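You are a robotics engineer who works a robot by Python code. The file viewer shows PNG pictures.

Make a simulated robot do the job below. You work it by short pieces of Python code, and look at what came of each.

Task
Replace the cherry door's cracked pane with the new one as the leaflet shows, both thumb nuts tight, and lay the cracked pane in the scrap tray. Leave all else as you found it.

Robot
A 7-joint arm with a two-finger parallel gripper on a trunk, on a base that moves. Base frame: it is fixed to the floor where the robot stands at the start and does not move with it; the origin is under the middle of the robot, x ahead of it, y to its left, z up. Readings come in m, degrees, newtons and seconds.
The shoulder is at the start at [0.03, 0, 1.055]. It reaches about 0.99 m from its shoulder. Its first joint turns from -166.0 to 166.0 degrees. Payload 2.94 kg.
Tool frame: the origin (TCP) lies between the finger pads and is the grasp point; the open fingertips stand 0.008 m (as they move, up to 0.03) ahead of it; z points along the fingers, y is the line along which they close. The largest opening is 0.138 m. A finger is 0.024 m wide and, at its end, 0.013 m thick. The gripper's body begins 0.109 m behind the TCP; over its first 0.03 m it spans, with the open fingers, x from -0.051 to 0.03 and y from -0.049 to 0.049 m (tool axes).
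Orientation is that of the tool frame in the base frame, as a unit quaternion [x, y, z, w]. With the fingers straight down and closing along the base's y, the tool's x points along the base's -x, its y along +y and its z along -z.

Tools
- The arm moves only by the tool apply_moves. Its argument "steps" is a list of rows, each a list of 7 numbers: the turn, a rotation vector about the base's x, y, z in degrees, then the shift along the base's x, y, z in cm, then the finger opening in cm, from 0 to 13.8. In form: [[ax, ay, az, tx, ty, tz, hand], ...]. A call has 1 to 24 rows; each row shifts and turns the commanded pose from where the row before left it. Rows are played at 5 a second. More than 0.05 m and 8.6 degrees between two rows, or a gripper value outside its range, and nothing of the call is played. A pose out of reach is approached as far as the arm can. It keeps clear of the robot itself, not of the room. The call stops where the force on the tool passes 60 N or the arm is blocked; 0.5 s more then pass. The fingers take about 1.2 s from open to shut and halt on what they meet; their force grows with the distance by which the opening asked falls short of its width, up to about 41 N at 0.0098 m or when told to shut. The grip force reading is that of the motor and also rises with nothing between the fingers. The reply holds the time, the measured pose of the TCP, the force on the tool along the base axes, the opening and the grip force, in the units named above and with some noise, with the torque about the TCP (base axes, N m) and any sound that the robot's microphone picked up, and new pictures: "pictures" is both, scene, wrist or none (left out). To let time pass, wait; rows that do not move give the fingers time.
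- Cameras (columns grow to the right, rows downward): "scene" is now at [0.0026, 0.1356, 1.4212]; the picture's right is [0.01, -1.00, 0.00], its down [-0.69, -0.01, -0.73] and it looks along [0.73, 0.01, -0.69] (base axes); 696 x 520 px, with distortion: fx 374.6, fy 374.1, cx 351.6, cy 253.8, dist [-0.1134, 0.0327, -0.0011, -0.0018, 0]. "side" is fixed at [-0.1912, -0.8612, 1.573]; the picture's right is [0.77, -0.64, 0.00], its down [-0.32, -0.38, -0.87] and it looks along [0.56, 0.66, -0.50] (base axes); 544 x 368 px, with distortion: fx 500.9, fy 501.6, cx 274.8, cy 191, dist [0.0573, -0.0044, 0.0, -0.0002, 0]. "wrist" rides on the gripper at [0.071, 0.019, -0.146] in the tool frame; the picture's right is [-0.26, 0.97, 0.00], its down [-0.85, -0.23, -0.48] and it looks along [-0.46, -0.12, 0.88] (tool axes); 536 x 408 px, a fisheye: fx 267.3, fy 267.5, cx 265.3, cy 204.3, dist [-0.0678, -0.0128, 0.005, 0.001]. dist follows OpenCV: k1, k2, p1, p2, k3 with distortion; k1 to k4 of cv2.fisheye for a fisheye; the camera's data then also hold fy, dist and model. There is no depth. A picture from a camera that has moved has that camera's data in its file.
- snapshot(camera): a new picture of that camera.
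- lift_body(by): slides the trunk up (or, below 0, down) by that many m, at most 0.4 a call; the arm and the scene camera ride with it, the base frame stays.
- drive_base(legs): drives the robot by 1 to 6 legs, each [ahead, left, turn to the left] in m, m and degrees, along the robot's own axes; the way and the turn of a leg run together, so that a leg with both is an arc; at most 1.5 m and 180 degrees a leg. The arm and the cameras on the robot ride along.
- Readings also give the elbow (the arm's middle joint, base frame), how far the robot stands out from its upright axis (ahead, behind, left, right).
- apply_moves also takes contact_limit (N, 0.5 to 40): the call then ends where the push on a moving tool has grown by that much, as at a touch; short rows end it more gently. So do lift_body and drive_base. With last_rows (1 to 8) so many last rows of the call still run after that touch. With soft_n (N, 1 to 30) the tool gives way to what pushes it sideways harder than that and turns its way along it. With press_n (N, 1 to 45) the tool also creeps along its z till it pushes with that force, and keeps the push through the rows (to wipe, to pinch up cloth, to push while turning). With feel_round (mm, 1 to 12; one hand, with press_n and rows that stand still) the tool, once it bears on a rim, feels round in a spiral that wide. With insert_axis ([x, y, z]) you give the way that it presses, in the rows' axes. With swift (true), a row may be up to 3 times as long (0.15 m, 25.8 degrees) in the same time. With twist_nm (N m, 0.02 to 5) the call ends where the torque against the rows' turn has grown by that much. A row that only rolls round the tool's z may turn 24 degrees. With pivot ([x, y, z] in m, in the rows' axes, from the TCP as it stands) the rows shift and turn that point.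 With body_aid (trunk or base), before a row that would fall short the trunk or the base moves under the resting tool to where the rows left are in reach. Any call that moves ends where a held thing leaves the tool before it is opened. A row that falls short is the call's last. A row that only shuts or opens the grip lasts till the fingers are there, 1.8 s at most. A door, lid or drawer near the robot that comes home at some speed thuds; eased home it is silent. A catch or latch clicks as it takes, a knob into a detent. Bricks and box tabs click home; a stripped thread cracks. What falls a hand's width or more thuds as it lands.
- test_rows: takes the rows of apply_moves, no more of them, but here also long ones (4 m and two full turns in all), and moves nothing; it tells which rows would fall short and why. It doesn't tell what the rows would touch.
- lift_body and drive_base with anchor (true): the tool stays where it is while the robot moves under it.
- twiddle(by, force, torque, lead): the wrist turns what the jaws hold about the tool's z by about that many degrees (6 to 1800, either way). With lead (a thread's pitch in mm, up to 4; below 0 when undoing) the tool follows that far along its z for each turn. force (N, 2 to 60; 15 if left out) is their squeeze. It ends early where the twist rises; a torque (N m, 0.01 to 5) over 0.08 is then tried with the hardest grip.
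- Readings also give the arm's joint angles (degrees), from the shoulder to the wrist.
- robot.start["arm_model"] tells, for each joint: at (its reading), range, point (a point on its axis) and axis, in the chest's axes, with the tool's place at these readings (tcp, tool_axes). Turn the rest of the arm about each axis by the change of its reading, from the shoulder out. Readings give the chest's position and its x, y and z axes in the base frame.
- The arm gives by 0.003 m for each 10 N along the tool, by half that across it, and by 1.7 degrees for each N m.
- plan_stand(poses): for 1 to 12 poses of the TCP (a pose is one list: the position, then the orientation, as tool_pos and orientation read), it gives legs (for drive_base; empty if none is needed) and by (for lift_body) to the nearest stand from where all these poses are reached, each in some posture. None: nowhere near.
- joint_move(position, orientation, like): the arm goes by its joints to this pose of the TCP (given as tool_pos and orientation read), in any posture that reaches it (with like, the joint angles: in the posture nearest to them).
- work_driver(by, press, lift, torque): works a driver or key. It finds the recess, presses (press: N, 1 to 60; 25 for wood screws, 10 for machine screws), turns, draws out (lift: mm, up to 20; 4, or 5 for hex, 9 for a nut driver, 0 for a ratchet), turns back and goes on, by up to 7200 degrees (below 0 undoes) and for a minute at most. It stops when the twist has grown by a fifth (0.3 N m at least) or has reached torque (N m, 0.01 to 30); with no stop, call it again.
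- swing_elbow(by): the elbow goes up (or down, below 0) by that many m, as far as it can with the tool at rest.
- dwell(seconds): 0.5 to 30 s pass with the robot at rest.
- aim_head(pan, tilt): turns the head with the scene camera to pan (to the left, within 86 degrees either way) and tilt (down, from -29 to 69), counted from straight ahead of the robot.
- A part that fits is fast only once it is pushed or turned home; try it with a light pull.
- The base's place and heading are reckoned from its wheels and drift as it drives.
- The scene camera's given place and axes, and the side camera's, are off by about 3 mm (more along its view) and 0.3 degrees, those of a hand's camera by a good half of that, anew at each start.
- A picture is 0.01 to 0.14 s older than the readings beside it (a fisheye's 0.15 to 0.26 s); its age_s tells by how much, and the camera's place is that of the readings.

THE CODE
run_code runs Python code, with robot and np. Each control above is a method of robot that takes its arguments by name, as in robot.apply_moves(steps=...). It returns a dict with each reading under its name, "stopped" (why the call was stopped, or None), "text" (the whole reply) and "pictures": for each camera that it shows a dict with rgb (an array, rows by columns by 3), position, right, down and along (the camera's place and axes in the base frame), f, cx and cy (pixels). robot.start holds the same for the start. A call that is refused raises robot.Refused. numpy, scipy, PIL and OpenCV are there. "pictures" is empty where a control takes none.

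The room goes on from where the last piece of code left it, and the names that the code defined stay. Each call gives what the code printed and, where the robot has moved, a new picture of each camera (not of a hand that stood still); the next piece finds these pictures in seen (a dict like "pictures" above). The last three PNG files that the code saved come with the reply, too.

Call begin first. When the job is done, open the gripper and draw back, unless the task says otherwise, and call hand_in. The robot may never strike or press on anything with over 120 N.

Request:
begin()

```text
The code runs in /workdir/runs/start0.
t: 0.0
tool_pos: [0.2982, 0.3596, 1.0806]
orientation: [0.0, 1.0, -0.001, 0.0]
force: [-0.4, 0.4, 0.4]
torque: [0.03, -0.01, -0.01]
opening: 0.1379
finger_force: 0.0
joint angles: [-27.5, 12.1, 30.5, 92.8, -6.3, 76.7, 58.9]
elbow: [0.1128, 0.0647, 1.3992]
trunk travel left (down, up): [-0.275, 0.179]
robot x, y, heading: [0.0014, -0.0017, -0.0]
stands out: [0.349, 0.283, 0.453, 0.283]
chest position: [-0.0004, 0.0, 1.0543]
chest axes: [[1.0, 0.0, 0.0], [0.0, 1.0, 0.0], [0.0, 0.0, 1.0]]
head pan, tilt: [0.4, 43.4]
at 0 s; pictures: scene, wrist, side
```

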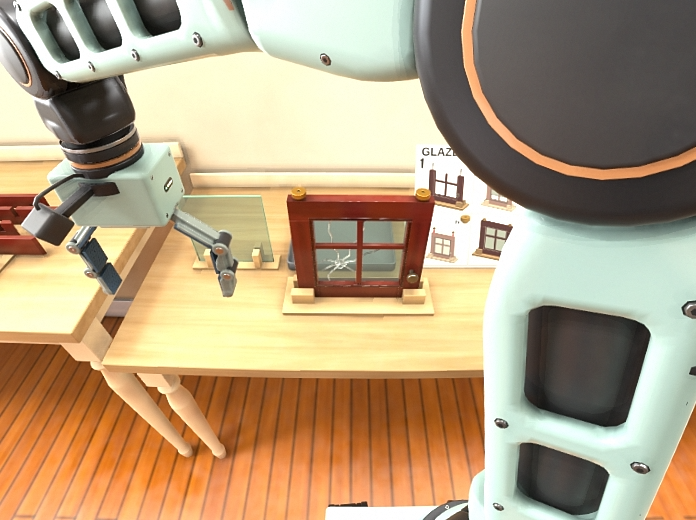

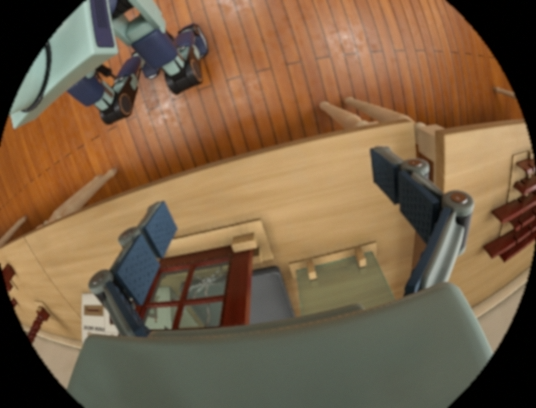

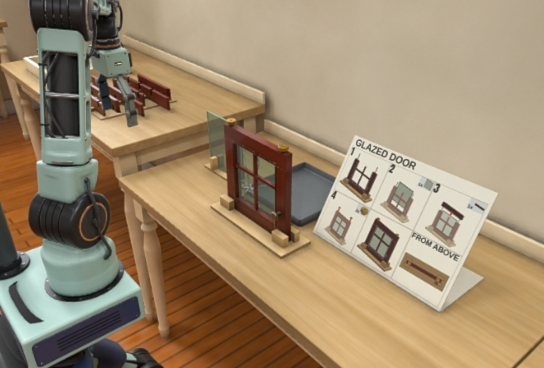

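```python
import cv2, json
from PIL import Image
print({k:v for k,v in robot.start.items() if k!='pictures'})
for k,p in robot.start['pictures'].items():
    print(k,{a:b for a,b in p.items() if a!='rgb'})
def crop(p,box,s,name):
    im=Image.fromarray(p['rgb'] if isinstance(p,dict) else p).crop(box)
    im=im.resize((int(im.width*s),int(im.height*s)),Image.LANCZOS); im.save(name)
P=robot.start['pictures']
crop(P['side'],(300,120,520,320),5,'a.png')
crop(P['scene'],(170,130,530,330),3.5,'b.png')
crop(P['side'],(190,90,350,270),5,'c.png')
```

```text
{'stopped': None, 'text': 't: 0.0\ntool_pos: [0.2982, 0.3596, 1.0806]\norientation: [0.0, 1.0, -0.001, 0.0]\nforce: [-0.4, 0.4, 0.4]\ntorque: [0.03, -0.01, -0.01]\nopening: 0.1379\nfinger_force: 0.0\njoint angles: [-27.5, 12.1, 30.5, 92.8, -6.3, 76.7, 58.9]\nelbow: [0.1128, 0.0647, 1.3992]\ntrunk travel left (down, up): [-0.275, 0.179]\nrobot x, y, heading: [0.0014, -0.0017, -0.0]\nstands out: [0.349, 0.283, 0.453, 0.283]\nchest position: [-0.0004, 0.0, 1.0543]\nchest axes: [[1.0, 0.0, 0.0], [0.0, 1.0, 0.0], [0.0, 0.0, 1.0]]\nhead pan, tilt: [0.4, 43.4]', 't': 0.0, 'tool_pos': [0.2982, 0.3596, 1.0806], 'orientation': [0.0, 1.0, -0.001, 0.0], 'force': [-0.4, 0.4, 0.4], 'torque': [0.03, -0.01, -0.01], 'opening': 0.1379, 'finger_force': 0.0, 'joint angles': [-27.5, 12.1, 30.5, 92.8, -6.3, 76.7, 58.9], 'elbow': [0.1128, 0.0647, 1.3992], 'trunk travel left (down, up)': [-0.275, 0.179], 'robot x, y, heading': [0.0014, -0.0017, -0.0], 'stands out': [0.349, 0.283, 0.453, 0.283], 'chest position': [-0.0004, 0.0, 1.0543], 'chest axes': [[1.0, 0.0, 0.0], [0.0, 1.0, 0.0], [0.0, 0.0, 1.0]], 'head pan, tilt': [0.4, 43.4], 'arm_model': {'at': [-27.51, 12.13, 30.47, 92.83, -6.29, 76.75, 58.86], 'range': [[-164.0, 164.0], [-84.0, 118.0], [-147.0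, 147.0], [2.0, 147.0], [-164.0, 164.0], [-115.0, 115.0], [-172.0, 172.0]], 'point': [[0.03, 0.0, -0.14], [0.03, 0.0, 0.0], [0.0501, 0.0105, 0.1056], [0.1147, 0.0637, 0.3458], [0.1783, 0.1617, 0.3532], [0.298, 0.36, 0.2986], [0.298, 0.36, 0.2286]], 'axis': [[0.0, 0.0, -1.0], [-0.4619, 0.8869, 0.0], [0.1864, 0.0971, 0.9777], [-0.8378, 0.5354, 0.1066], [0.5033, 0.8332, -0.2292], [-0.856, 0.517, 0.0], [0.0, 0.0, -1.0]], 'slides': [False, False, False, False, False, False, False], 'tcp': [0.298, 0.36, 0.0266], 'tool_axes': [[-1.0, -0.0001, 0.0], [-0.0001, 1.0, 0.0], [0.0, 0.0, -1.0]]}}
scene {'position': array([0.0026, 0.1356, 1.4212]), 'right': array([ 0.0076, -1.    ,  0.    ]), 'down': array([-0.6868, -0.0052, -0.7268]), 'along': array([ 0.7268,  0.0056, -0.6869]), 'f': 374.6, 'cx': 351.6, 'cy': 253.8, 'fy': 374.1, 'dist': array([-0.1134,  0.0327, -0.0011, -0.0018,  0.    ]), 'model': 'radial', 'age_s': 0.022}
wrist {'position': array([0.2267, 0.3795, 1.2272]), 'right': array([ 2.631e-01,  9.648e-01, -2.000e-04]), 'down': array([ 0.8487, -0.2315,  0.4756]), 'along': array([ 0.4588, -0.1253, -0.8797]), 'f': 267.3, 'cx': 265.3, 'cy': 204.3, 'fy': 267.5, 'dist': array([-0.0678, -0.0128,  0.005 ,  0.001 ]), 'model': 'fisheye', 'age_s': 0.197}
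side {'position': array([-0.1912, -0.8612,  1.573 ]), 'right': array([ 0.7674, -0.6411,  0.    ]), 'down': array([-0.3205, -0.3836, -0.8661]), 'along': array([ 0.5553,  0.6647, -0.4999]), 'f': 500.9, 'cx': 274.8, 'cy': 191.0, 'fy': 501.6, 'dist': array([ 0.0573, -0.0044,  0.    , -0.0002,  0.    ]), 'model': 'radial', 'age_s': 0.065}
at 0 s; pictures: a.png, b.png, c.png
```

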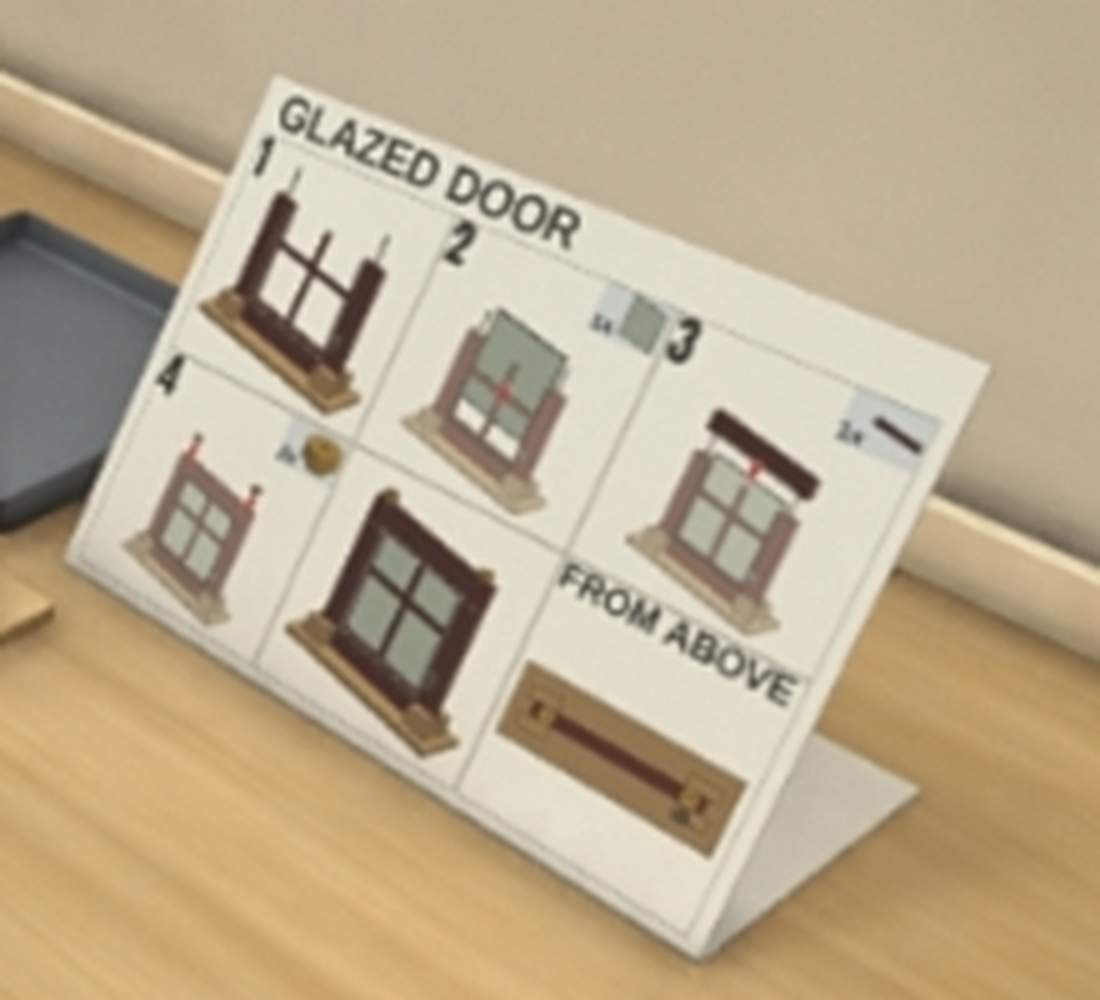

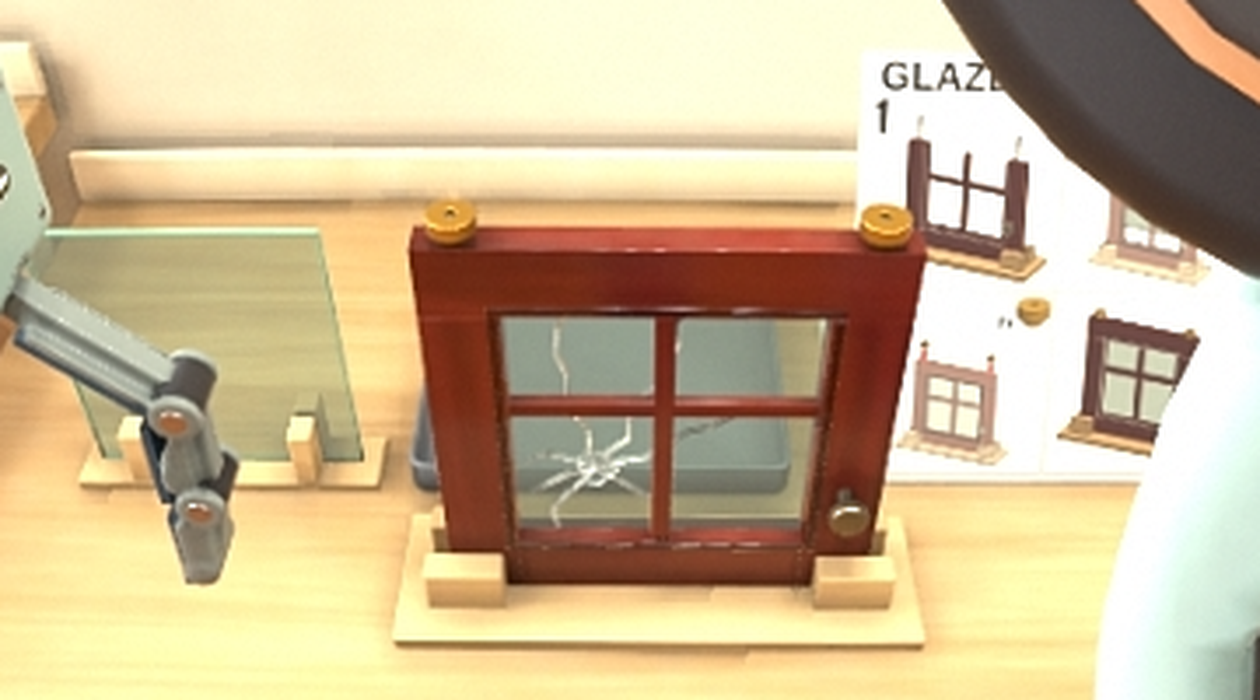

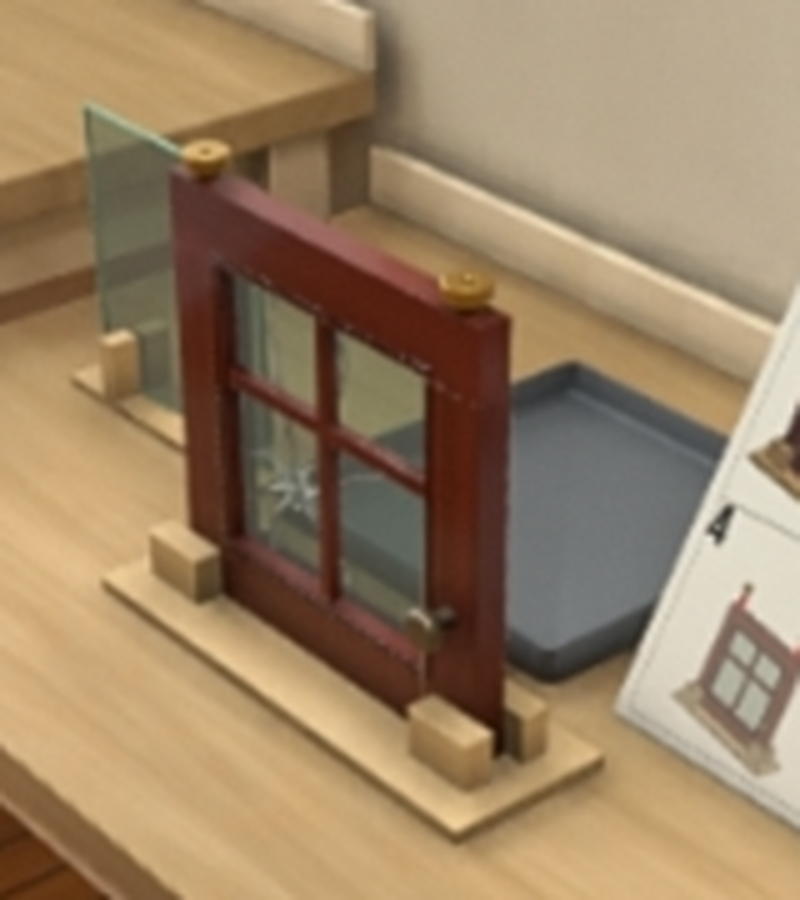

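```python
from scipy.spatial.transform import Rotation as R
def K(p): return np.array([[p['f'],0,p['cx']],[0,p['fy'],p['cy']],[0,0,1.]])
def Rc(p):
    M=np.array([p['right'],p['down'],p['along']],float).T
    u,_,v=np.linalg.svd(M); return u@v
def ray(p,uv):
    pt=np.array(uv,float).reshape(1,1,2)
    if p['model']=='fisheye': n=cv2.fisheye.undistortPoints(pt,K(p),np.array(p['dist'],float))[0,0]
    else: n=cv2.undistortPointsIter(pt,K(p),np.array(p['dist'],float),None,None,(3,100,1e-9))[0,0]
    d=Rc(p)@np.array([n[0],n[1],1]); return np.array(p['position'],float),d/np.linalg.norm(d)
def proj(p,X):
    X=np.array(X,float).reshape(-1,3); Y=((X-p['position'])@Rc(p)).reshape(-1,1,3)
    if p['model']=='fisheye': u,_=cv2.fisheye.projectPoints(Y,np.zeros(3),np.zeros(3),K(p),np.array(p['dist'],float))
    else: u,_=cv2.projectPoints(Y,np.zeros(3),np.zeros(3),K(p),np.array(p['dist'],float))
    return u.reshape(-1,2)
def tri(*obs):
    A=np.zeros((3,3));b=np.zeros(3);rs=[ray(p,uv) for p,uv in obs]
    for o,d in rs:
        M=np.eye(3)-np.outer(d,d);A+=M;b+=M@o
    X=np.linalg.solve(A,b)
    return X.round(4),[round(float(np.linalg.norm(np.cross(X-o,d))),4) for o,d in rs]
def onp(p,uv,v,ax=2):
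    o,d=ray(p,uv); return (o+d*(v-o[ax])/d[ax]).round(4)
sc=lambda x,y:(170+(x+.5)/3.5-.5,130+(y+.5)/3.5-.5)
sd=lambda x,y:(190+(x+.5)/5-.5,90+(y+.5)/5-.5)
for n,a,b in [('nutL',(450,214),(205,152)),('nutR',(886,219),(465,283)),('baseFL',(394,641),(103,580)),('baseFR',(924,643),(457,835)),('paneTR/TL',(45,232),(87,104)),('rack FL',(81,484),(73,376)),('trayFR',(785,470),(553,655)),('doorTFR',(925,254),(487,330)),('doorTFL',(411,250),(170,177)),('knob',(847,516),(422,628))]:
    print(n,tri((P['scene'],sc(*a)),(P['side'],sd(*b))))
```

```text
nutL (array([0.5642, 0.2356, 1.0415]), [0.0029, 0.0029])
nutR (array([0.565 , 0.0116, 1.0399]), [0.0026, 0.0026])
baseFL (array([0.5139, 0.2951, 0.7501]), [0.0034, 0.0034])
baseFR (array([ 0.5152, -0.0447,  0.7496]), [0.0031, 0.0031])
paneTR/TL (array([0.6551, 0.5036, 0.9691]), [0.0029, 0.0029])
rack FL (array([0.6528, 0.5447, 0.75  ]), [0.0029, 0.0029])
trayFR (array([0.6575, 0.0358, 0.7643]), [0.003, 0.003])
doorTFR (array([ 0.5604, -0.0105,  1.0224]), [0.0018, 0.0018])
doorTFL (array([0.5545, 0.2563, 1.0239]), [0.0045, 0.0045])
knob (array([0.5389, 0.0132, 0.8433]), [0.0032, 0.0032])
at 0 s; pictures: none, as the robot has not moved
```

```python
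S={'r':robot.start}
def st(r,show=True):
    S['r']=r
    if show:
        print('t',r['t'],'pos',r['tool_pos'],'q',r['orientation'],'F',r['force'],'T',r['torque'],'open',r['opening'],'ff',r['finger_force'],'stop',r['stopped'])
        known=('t:','tool_pos','orientation','force:','torque','opening','finger_force','joint angles','elbow','trunk travel','robot x','stands out','chest','head pan')
        for l in r['text'].split('\n'):
            if not l.startswith(known): print('   >',l)
    return r
G={'g':13.8}
def pos(): return np.array(S['r']['tool_pos'])
def rot(): return R.from_quat(S['r']['orientation'])
DOWN=R.from_quat([0,1,0,0])
def Rz(a): return R.from_euler('z',a,degrees=True)
def Ry(a): return R.from_euler('y',a,degrees=True)
def Rx(a): return R.from_euler('x',a,degrees=True)
def mkrows(dp,drv,g,step=0.03,astep=7):
    n=int(max(1,np.ceil(np.linalg.norm(dp)/step),np.ceil(np.linalg.norm(drv)/astep)))
    return [[*(np.array(drv,float)/n),*(np.array(dp,float)*100/n),g] for _ in range(n)]
def play(rows,show=True,**kw):
    rows=[[float(x) for x in r] for r in rows]
    kw.setdefault('pictures','none')
    for i in range(0,len(rows),24):
        r=robot.apply_moves(steps=rows[i:i+24],**kw); st(r,False)
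        if r['stopped']: break
    return st(r,show)
def goto(p=None,q=None,g=None,step=0.03,astep=7,show=True,**kw):
    if g is not None: G['g']=g
    dp=np.zeros(3) if p is None else np.array(p)-pos()
    drv=np.zeros(3) if q is None else (q*rot().inv()).as_rotvec(degrees=True)
    return play(mkrows(dp,drv,G['g'],step,astep),show=show,**kw)
def rel(dp,drv=(0,0,0),g=None,step=0.03,astep=7,show=True,**kw):
    if g is not None: G['g']=g
    return play(mkrows(np.array(dp,float),np.array(drv,float),G['g'],step,astep),show=show,**kw)
def grip(g,n=3,show=True):
    G['g']=g; return play([[0,0,0,0,0,0,g]]*n,show=show)
def snap(c):
    r=robot.snapshot(camera=c); return r['pictures'][c]
def save(p,name,s=2,box=None):
    a=p['rgb']; crop(p,box or (0,0,a.shape[1],a.shape[0]),s,name)
goto([0.32,0.36,1.17],DOWN)
goto([0.50,0.125,1.17],DOWN)
robot.dwell(seconds=0.5)
w1=snap('wrist'); save(w1,'a.png',2.5)
print(S['r']['joint angles'])
```

```text
t 1.4 pos [0.3198, 0.359, 1.1705] q [0.0, 1.0, -0.001, 0.0] F [-0.9, 1.0, -0.5] T [0.03, 0.0, 0.0] open 0.1379 ff 0.1 stop None
   > joints allow a turn about the tool's z of: [120.0, -260.0]
t 3.9 pos [0.4986, 0.1258, 1.1691] q [0.0, 1.0, 0.0, -0.001] F [0.2, 0.0, 0.2] T [0.01, 0.0, -0.03] open 0.1379 ff 0.1 stop None
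   > joints allow a turn about the tool's z of: [160.0, -200.0]
[-2.8, 17.6, 16.9, 69.9, -4.9, 93.2, 18.7]
at 4 s; pictures: scene, wrist, side, a.png
```

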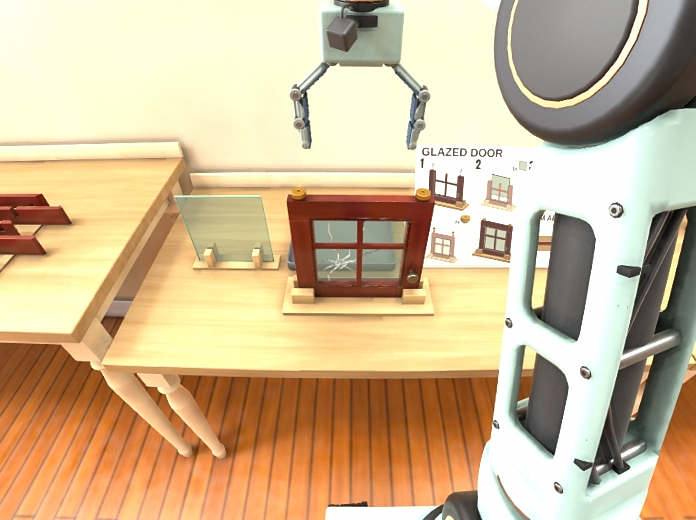

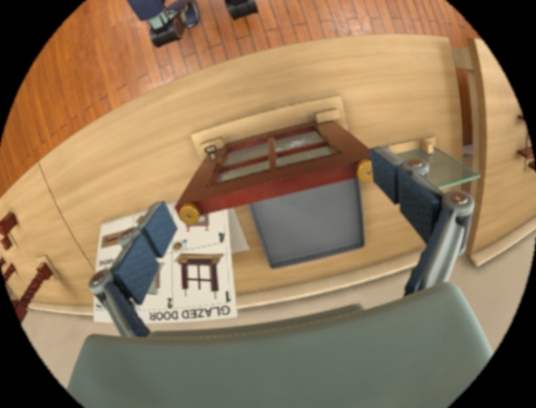

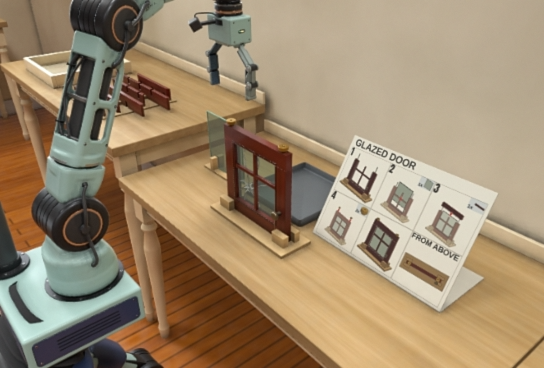

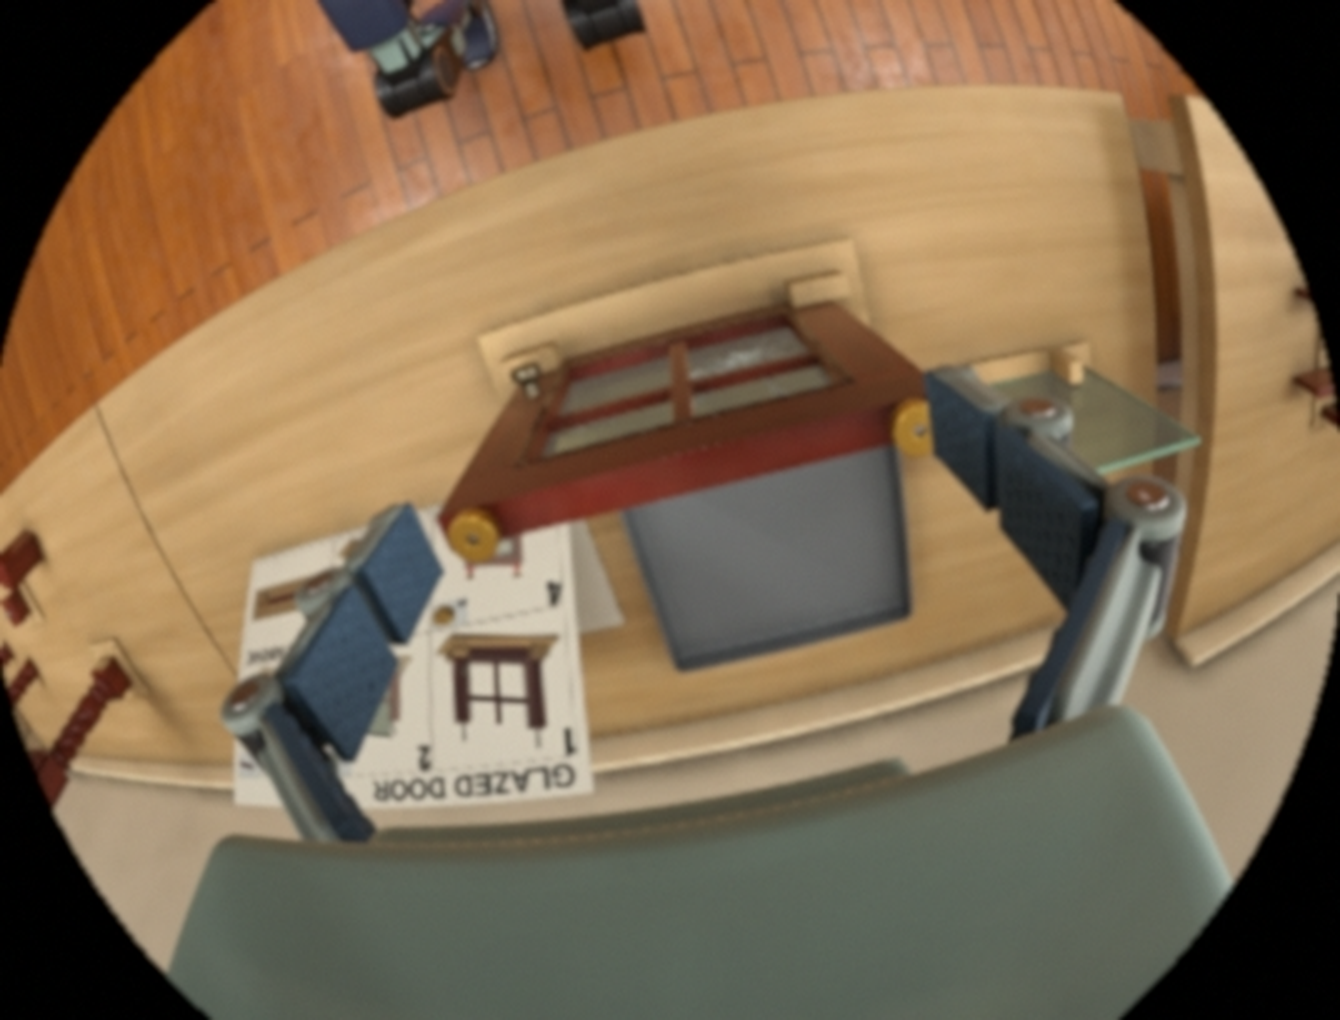

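```python
s1=snap('scene')
print(tri((P['side'],(300+275/5,120+75/5)),(s1,(416,146))), onp(P['side'],(300+700/5,120+960/5),0.745), onp(P['side'],(300+67/5,120+565/5),0.745))
goto([0.50,-0.22,1.17],DOWN)
goto([0.56,-0.22,0.98],Ry(-25)*DOWN)
robot.dwell(seconds=0.5)
w2=snap('wrist'); Image.fromarray(w2['rgb'][::-1,::-1]).crop((70,70,470,370)).resize((1400,1050),Image.LANCZOS).save('a.png')
```

```text
(array([ 0.8126, -0.0104,  1.0062]), [0.0006, 0.0006]) [ 0.6633 -0.4355  0.745 ] [ 0.6588 -0.0175  0.745 ]
t 7.3 pos [0.501, -0.2202, 1.1704] q [-0.001, 1.0, 0.004, -0.001] F [0.0, 0.6, 0.2] T [-0.01, -0.01, 0.03] open 0.1379 ff 0.1 stop None
   > joints allow a turn about the tool's z of: [210.0, -160.0]
t 9.1 pos [0.5592, -0.2206, 0.98] q [0.002, 0.976, 0.0, 0.218] F [0.2, 0.0, 1.2] T [0.04, 0.02, -0.03] open 0.1379 ff 0.1 stop None
   > joints allow a turn about the tool's z of: [240.0, -190.0]
at 10 s; pictures: scene, wrist, side, a.png
```

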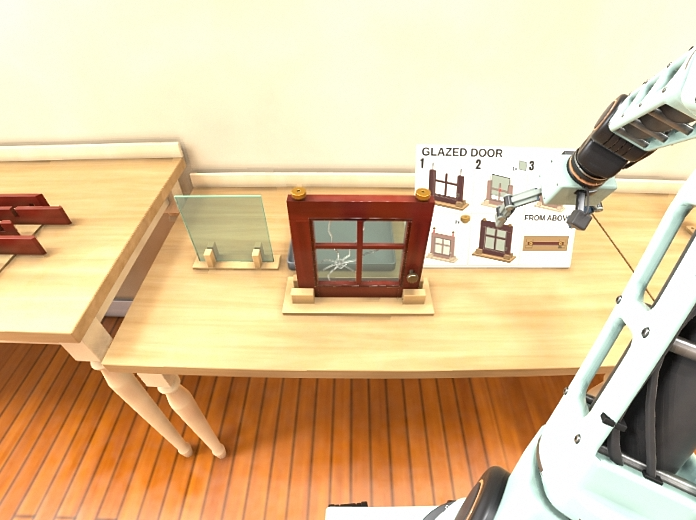

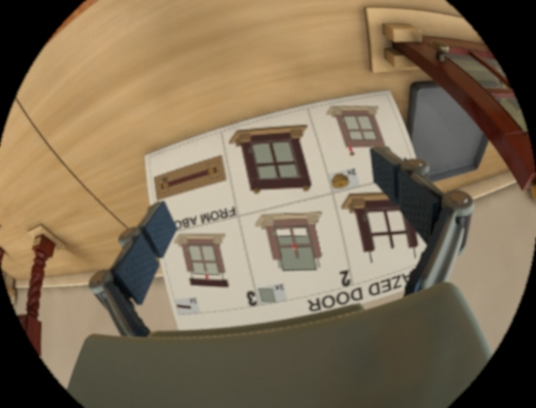

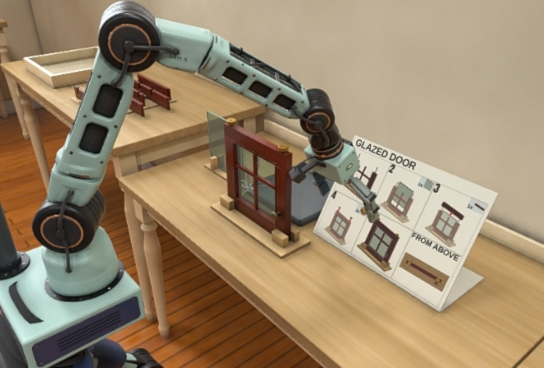

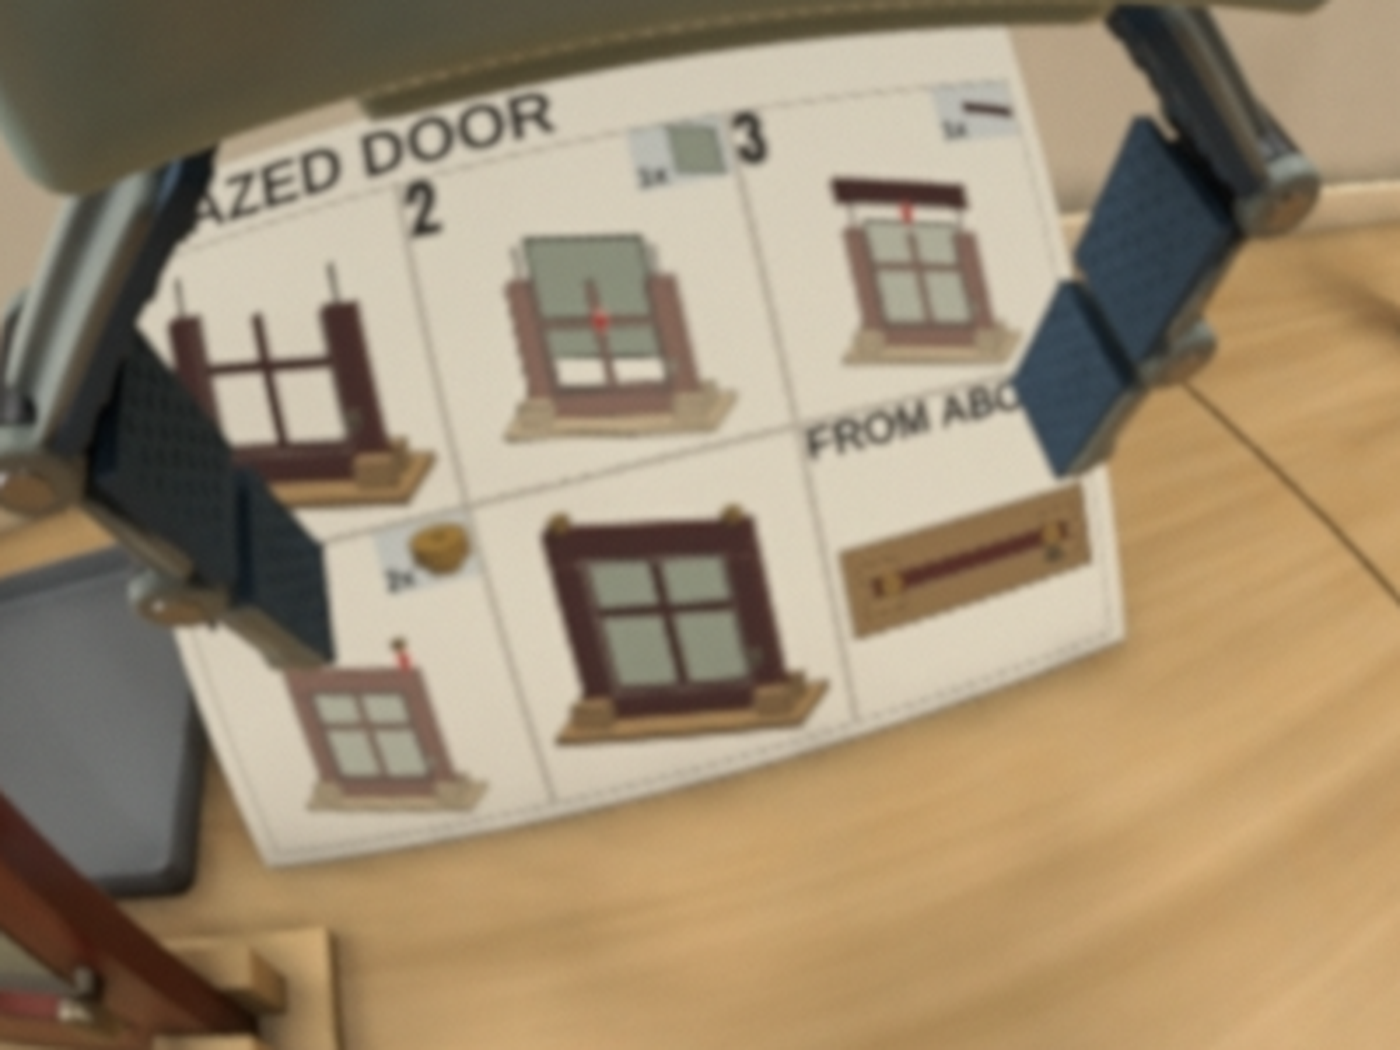

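```python
goto([0.50,-0.22,1.12],DOWN)
goto([0.565,0.012,1.12],DOWN)
V=[]
def look(tag=''):
    r=st(robot.dwell(seconds=0.5),False)
    p=snap('wrist'); p=dict(p); p['tcp']=np.array(r['tool_pos']); p['q']=R.from_quat(r['orientation']); p['tag']=tag; V.append(p); return p
for a in (-90,0,90):
    goto([0.565,0.012,1.075],Rz(a)*DOWN); look('nutR%d'%a)
    print(S['r']['joint angles'])
def mont(ps,X,h=50,s=5,name='a.png',mark=True):
    ims=[]
    for p in ps:
        u=proj(p,X)[0]; x0,y0=int(round(u[0]))-h,int(round(u[1]))-h
        im=np.array(Image.fromarray(p['rgb']).crop((x0,y0,x0+2*h,y0+2*h)).resize((2*h*s,2*h*s),Image.BICUBIC))
        if mark: cv2.drawMarker(im,(int((u[0]-x0+.5)*s),int((u[1]-y0+.5)*s)),(0,255,255),cv2.MARKER_CROSS,12,1)
        print(p.get('tag'),'origin',x0,y0,'proj',u.round(1)); ims.append(im)
    n=len(ims); c=min(n,3)
    while len(ims)%c: ims.append(np.zeros_like(ims[0]))
    Image.fromarray(np.vstack([np.hstack(ims[i:i+c]) for i in range(0,len(ims),c)])).save(name)
mont(V,[0.565,0.012,1.04])
```

```text
t 11.3 pos [0.5, -0.2195, 1.1225] q [-0.002, 1.0, 0.0, -0.001] F [-0.2, -0.5, -0.3] T [0.03, 0.02, 0.01] open 0.1379 ff 0.1 stop None
   > joints allow a turn about the tool's z of: [210.0, -160.0]
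t 13.6 pos [0.5638, 0.0137, 1.1165] q [0.003, 1.0, -0.002, 0.003] F [0.3, -0.4, 0.0] T [0.02, -0.01, -0.03] open 0.1379 ff 0.0 stop None
   > joints allow a turn about the tool's z of: [180.0, -190.0]
t 16.5 pos [0.5669, 0.0107, 1.0761] q [0.708, 0.706, -0.001, -0.001] F [0.3, 0.1, 0.5] T [-0.01, -0.01, 0.01] open 0.1379 ff 0.1 stop None
   > joints allow a turn about the tool's z of: [90.0, -280.0]
[-4.6, 25.7, -5.2, 72.8, 2.3, 81.8, 89.6]
t 20.0 pos [0.5666, 0.013, 1.0727] q [-0.003, 1.0, -0.001, -0.002] F [0.3, 0.6, -0.4] T [-0.04, 0.01, 0.02] open 0.1379 ff 0.1 stop None
   > joints allow a turn about the tool's z of: [180.0, -190.0]
[5.1, 25.6, 9.7, 73.3, -4.3, 81.6, 4.1]
t 23.5 pos [0.5633, 0.0115, 1.0764] q [0.707, -0.707, 0.0, 0.002] F [0.1, 0.6, -0.7] T [-0.02, -0.02, 0.0] open 0.1379 ff 0.0 stop None
   > joints allow a turn about the tool's z of: [270.0, -100.0]
[16.8, 26.9, 27.4, 73.5, -12.2, 82.5, -80.2]
nutR-90 origin 213 123 proj [263.1 173.5]
nutR0 origin 213 125 proj [263.3 174.6]
nutR90 origin 214 126 proj [263.6 175.8]
at 24 s; pictures: scene, wrist, side, a.png
```

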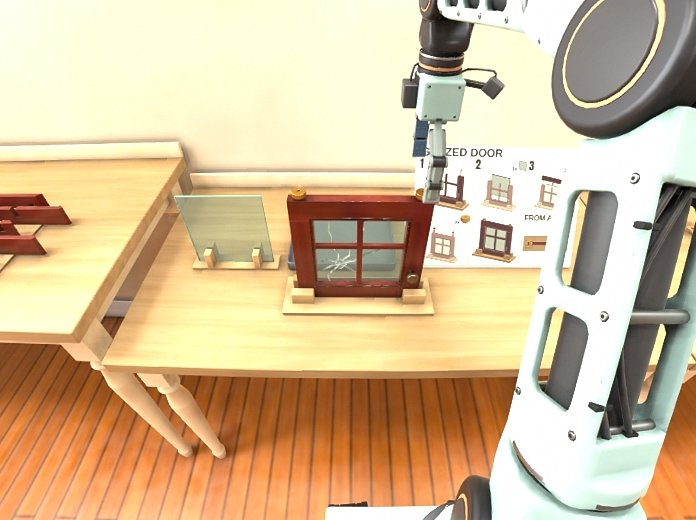

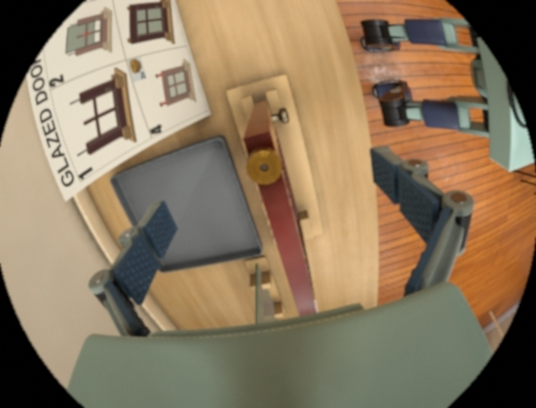

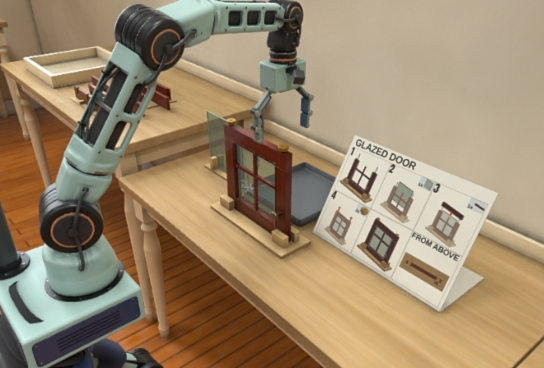

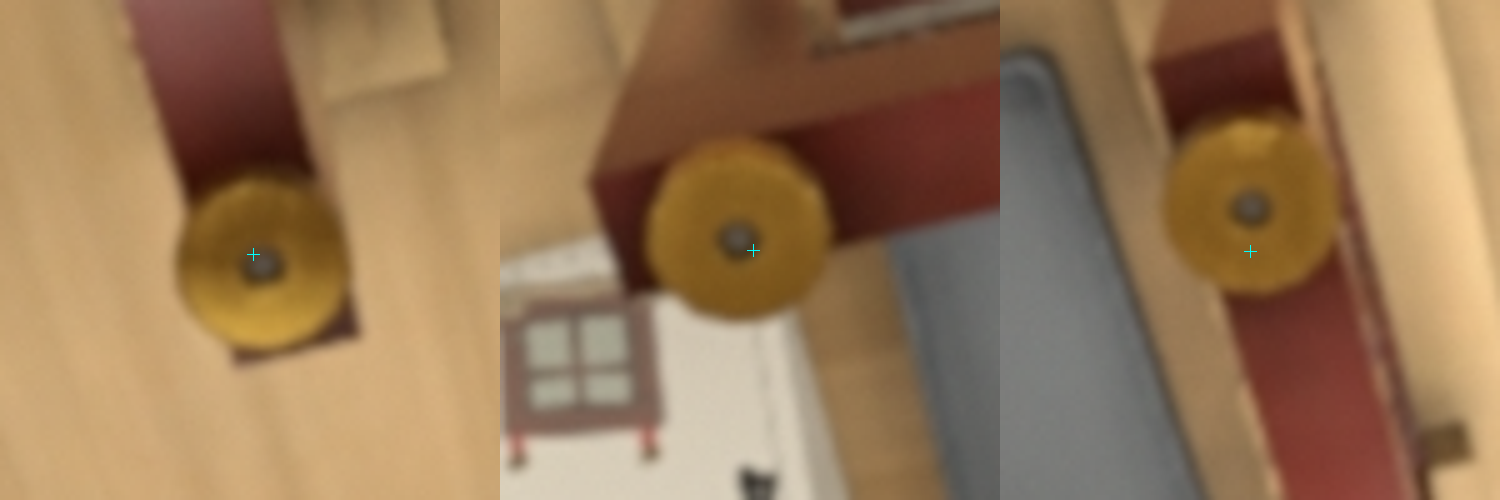

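```python
for p in V: print(p['tcp'],p['q'].as_quat().round(4),p['position'], (p['q'].inv().apply(p['position']-p['tcp'])).round(4))
def px(o,xy,s=5,off=0): return (o[0]+(xy[0]-off+.5)/s-.5,o[1]+(xy[1]+.5)/s-.5)
obs=[(V[0],px((213,123),(262,264))),(V[1],px((213,125),(737,239),off=500)),(V[2],px((214,126),(1251,209),off=1000))]
print(tri(*obs))
for z in (1.034,1.036,1.038,1.04): print([onp(p,u,z) for p,u in obs])
for i in range(3):
    r=robot.dwell(seconds=0.5); print(r['tool_pos'],r['orientation'],r['force'])
```

```text
[0.5669 0.0107 1.0762] [0.7071 0.7071 0.     0.    ] [0.5859 0.0819 1.2221] [ 0.0712  0.019  -0.1459]
[0.5665 0.0128 1.0728] [-0.002  1.    -0.001 -0.002] [0.4951 0.0328 1.2212] [ 0.0719  0.02   -0.1482]
[0.5632 0.0114 1.0767] [-0.7061  0.7081  0.     -0.001 ] [ 0.5445 -0.0596  1.2228] [ 0.0713  0.0187 -0.146 ]
(array([0.5647, 0.0084, 1.0336]), [0.0009, 0.0011, 0.001])
[array([0.5653, 0.0078, 1.034 ]), array([0.565 , 0.0094, 1.034 ]), array([0.5637, 0.0078, 1.034 ])]
[array([0.5655, 0.0086, 1.036 ]), array([0.5642, 0.0096, 1.036 ]), array([0.5635, 0.0071, 1.036 ])]
[array([0.5657, 0.0094, 1.038 ]), array([0.5635, 0.0099, 1.038 ]), array([0.5633, 0.0064, 1.038 ])]
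[array([0.5659, 0.0102, 1.04  ]), array([0.5627, 0.0101, 1.04  ]), array([0.5631, 0.0057, 1.04  ])]
[0.5632, 0.0114, 1.0767] [-0.706, 0.708, 0.0, -0.001] [0.1, -0.2, 1.1]
[0.5632, 0.0114, 1.0767] [-0.706, 0.708, 0.0, -0.001] [-0.1, -0.3, 0.1]
[0.5632, 0.0114, 1.0767] [-0.706, 0.708, 0.0, -0.001] [0.2, 0.0, -0.8]
at 26 s; pictures: scene, wrist, side
```

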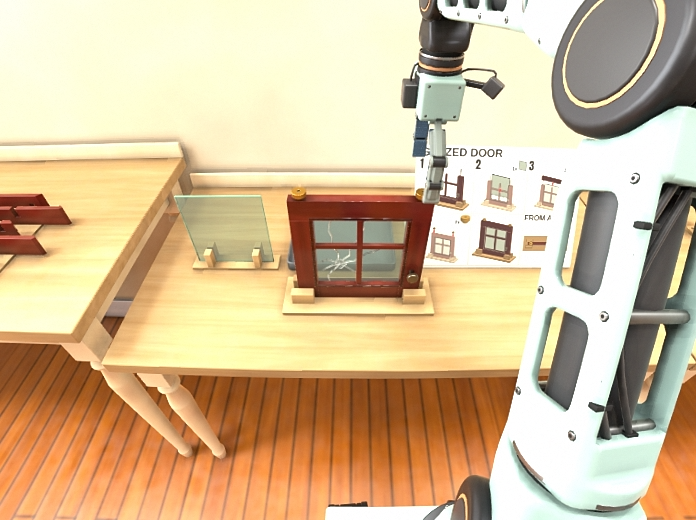

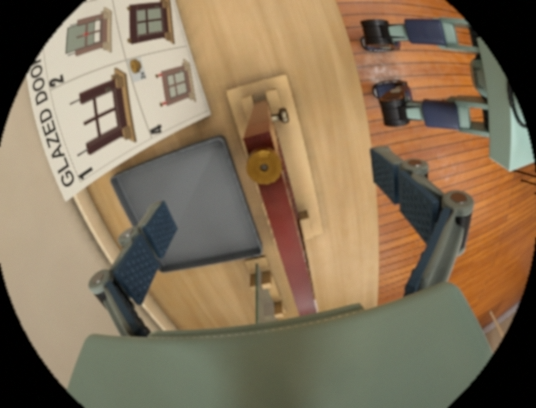

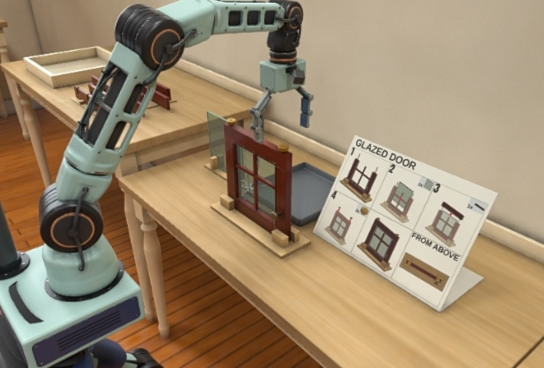

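```python
def fine(p,q,g=None,tol=0.0003,n=4,show=True,**kw):
    goto(p,q,g,show=False,**kw)
    for i in range(n):
        if S['r']['stopped']: break
        e=np.array(p)-pos(); a=(q*rot().inv()).as_rotvec(degrees=True)
        if np.abs(e).max()<=tol and np.abs(a).max()<0.2: break
        if show=='v': print('  err',(e*1000).round(1),a.round(2))
        play([[*a,*(e*100),G['g']],[0,0,0,0,0,0,G['g']]],show=False)
    return st(S['r'],bool(show))
def look(tag='',w=0.5):
    robot.dwell(seconds=w)
    r=robot.snapshot(camera='wrist')
    p=dict(r['pictures']['wrist'])
    if 'tool_pos' in r: st(r,False)
    else: st(robot.dwell(seconds=0.5),False)
    p['tcp']=pos(); p['q']=rot(); p['tag']=tag; V.append(p); return p
print(robot.snapshot(camera='wrist').keys())
for a in (90,0,-90):
    fine([0.565,0.232,1.075],Rz(a)*DOWN,show='v'); look('nutL%d'%a)
fine([0.565,0.232,1.075],Rz(-180)*DOWN,show='v') if robot.test_rows(steps=[[0,0,-90,0,0,0,13.8]]) else None
look('nutL180')
mont(V[3:],[0.565,0.232,1.036])
for p in V[3:]: print(p['tcp'],p['q'].as_quat().round(4),p['position'], (p['q'].inv().apply(p['position']-p['tcp'])).round(4))
```

```text
dict_keys(['stopped', 'text', 'taken', 'pictures'])
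  err [ 0.  -1.3 -0.9] [-0.08 -0.24 -0.16]
  err [-0.1  0.9  0.8] [-0.16  0.49  0.32]
  err [ 0.7  0.4 -0.7] [ 0.16 -0.16 -0.16]
  err [-1.8  0.   1.7] [ 0.24 -0.24 -0.16]
t 30.3 pos [0.5644, 0.2325, 1.0763] q [-0.707, 0.707, 0.0, 0.003] F [-0.9, 0.6, 0.0] T [-0.01, 0.02, -0.01] open 0.1379 ff 0.1 stop None
   > joints allow a turn about the tool's z of: [250.0, -130.0]
  err [ 0.5  1.3 -0.6] [-0.11 -0.23  0.34]
  err [ 1.3 -3.9 -0.9] [ 0.    0.34 -0.23]
  err [-2.1  2.1  0.6] [-0.11 -0.34 -0.23]
  err [ 1.  -0.4  0.9] [-0.11  0.46  0.23]
t 36.5 pos [0.566, 0.2317, 1.0753] q [-0.002, 1.0, 0.002, -0.001] F [0.5, 0.3, 0.3] T [0.01, -0.02, -0.01] open 0.1379 ff 0.1 stop None
   > joints allow a turn about the tool's z of: [160.0, -220.0]
  err [0.8 0.6 0.6] [-0.24 -0.08  0.16]
  err [ 2.9 -0.4  0.2] [-0.16 -0.16  0.  ]
  err [-2.2 -0.5 -0.1] [ 0.24 -0.24  0.  ]
  err [-0.2  0.7 -0.9] [-0.24  0.41  0.  ]
t 42.7 pos [0.5647, 0.2309, 1.0745] q [0.707, 0.707, -0.003, 0.001] F [0.3, 0.4, -0.3] T [0.0, -0.01, 0.01] open 0.1379 ff 0.1 stop None
   > joints allow a turn about the tool's z of: [70.0, -310.0]
  err [ 0.9 -0.9  0.5] [-0.23 -0.11 -0.23]
  err [-0.2  0.8 -0.5] [0.34 0.   0.23]
  err [-0.2  1.  -0.4] [-0.34 -0.   -0.11]
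  err [-0.5 -1.6  0. ] [ 0.34  0.   -0.11]
t 49.7 pos [0.5659, 0.2315, 1.0748] q [1.0, -0.002, 0.001, -0.001] F [0.2, -0.2, -0.8] T [-0.01, 0.03, -0.02] open 0.1379 ff 0.0 stop None
   > joints allow a turn about the tool's z of: [0.0, -360.0]
nutL90 origin 216 123 proj [266. 173.]
nutL0 origin 216 121 proj [266.4 170.9]
nutL-90 origin 217 122 proj [266.6 172.2]
nutL180 origin 213 123 proj [263.2 173.3]
[0.5644 0.2324 1.0763] [-0.7071  0.7071  0.      0.004 ] [0.5452 0.16   1.2211] [ 0.0716  0.0184 -0.1453]
[0.5661 0.2317 1.075 ] [-0.002  1.     0.001 -0.001] [0.4954 0.2497 1.2226] [ 0.0709  0.0186 -0.1474]
[0.5649 0.2309 1.0746] [ 0.7071  0.7071 -0.002   0.001 ] [0.5837 0.3032 1.2192] [ 0.0717  0.0186 -0.1449]
[0.5659 0.2314 1.0746] [ 1.    -0.002  0.001 -0.001] [0.6355 0.2102 1.22  ] [ 0.07    0.0206 -0.1453]
at 51 s; pictures: scene, wrist, side, a.png
```

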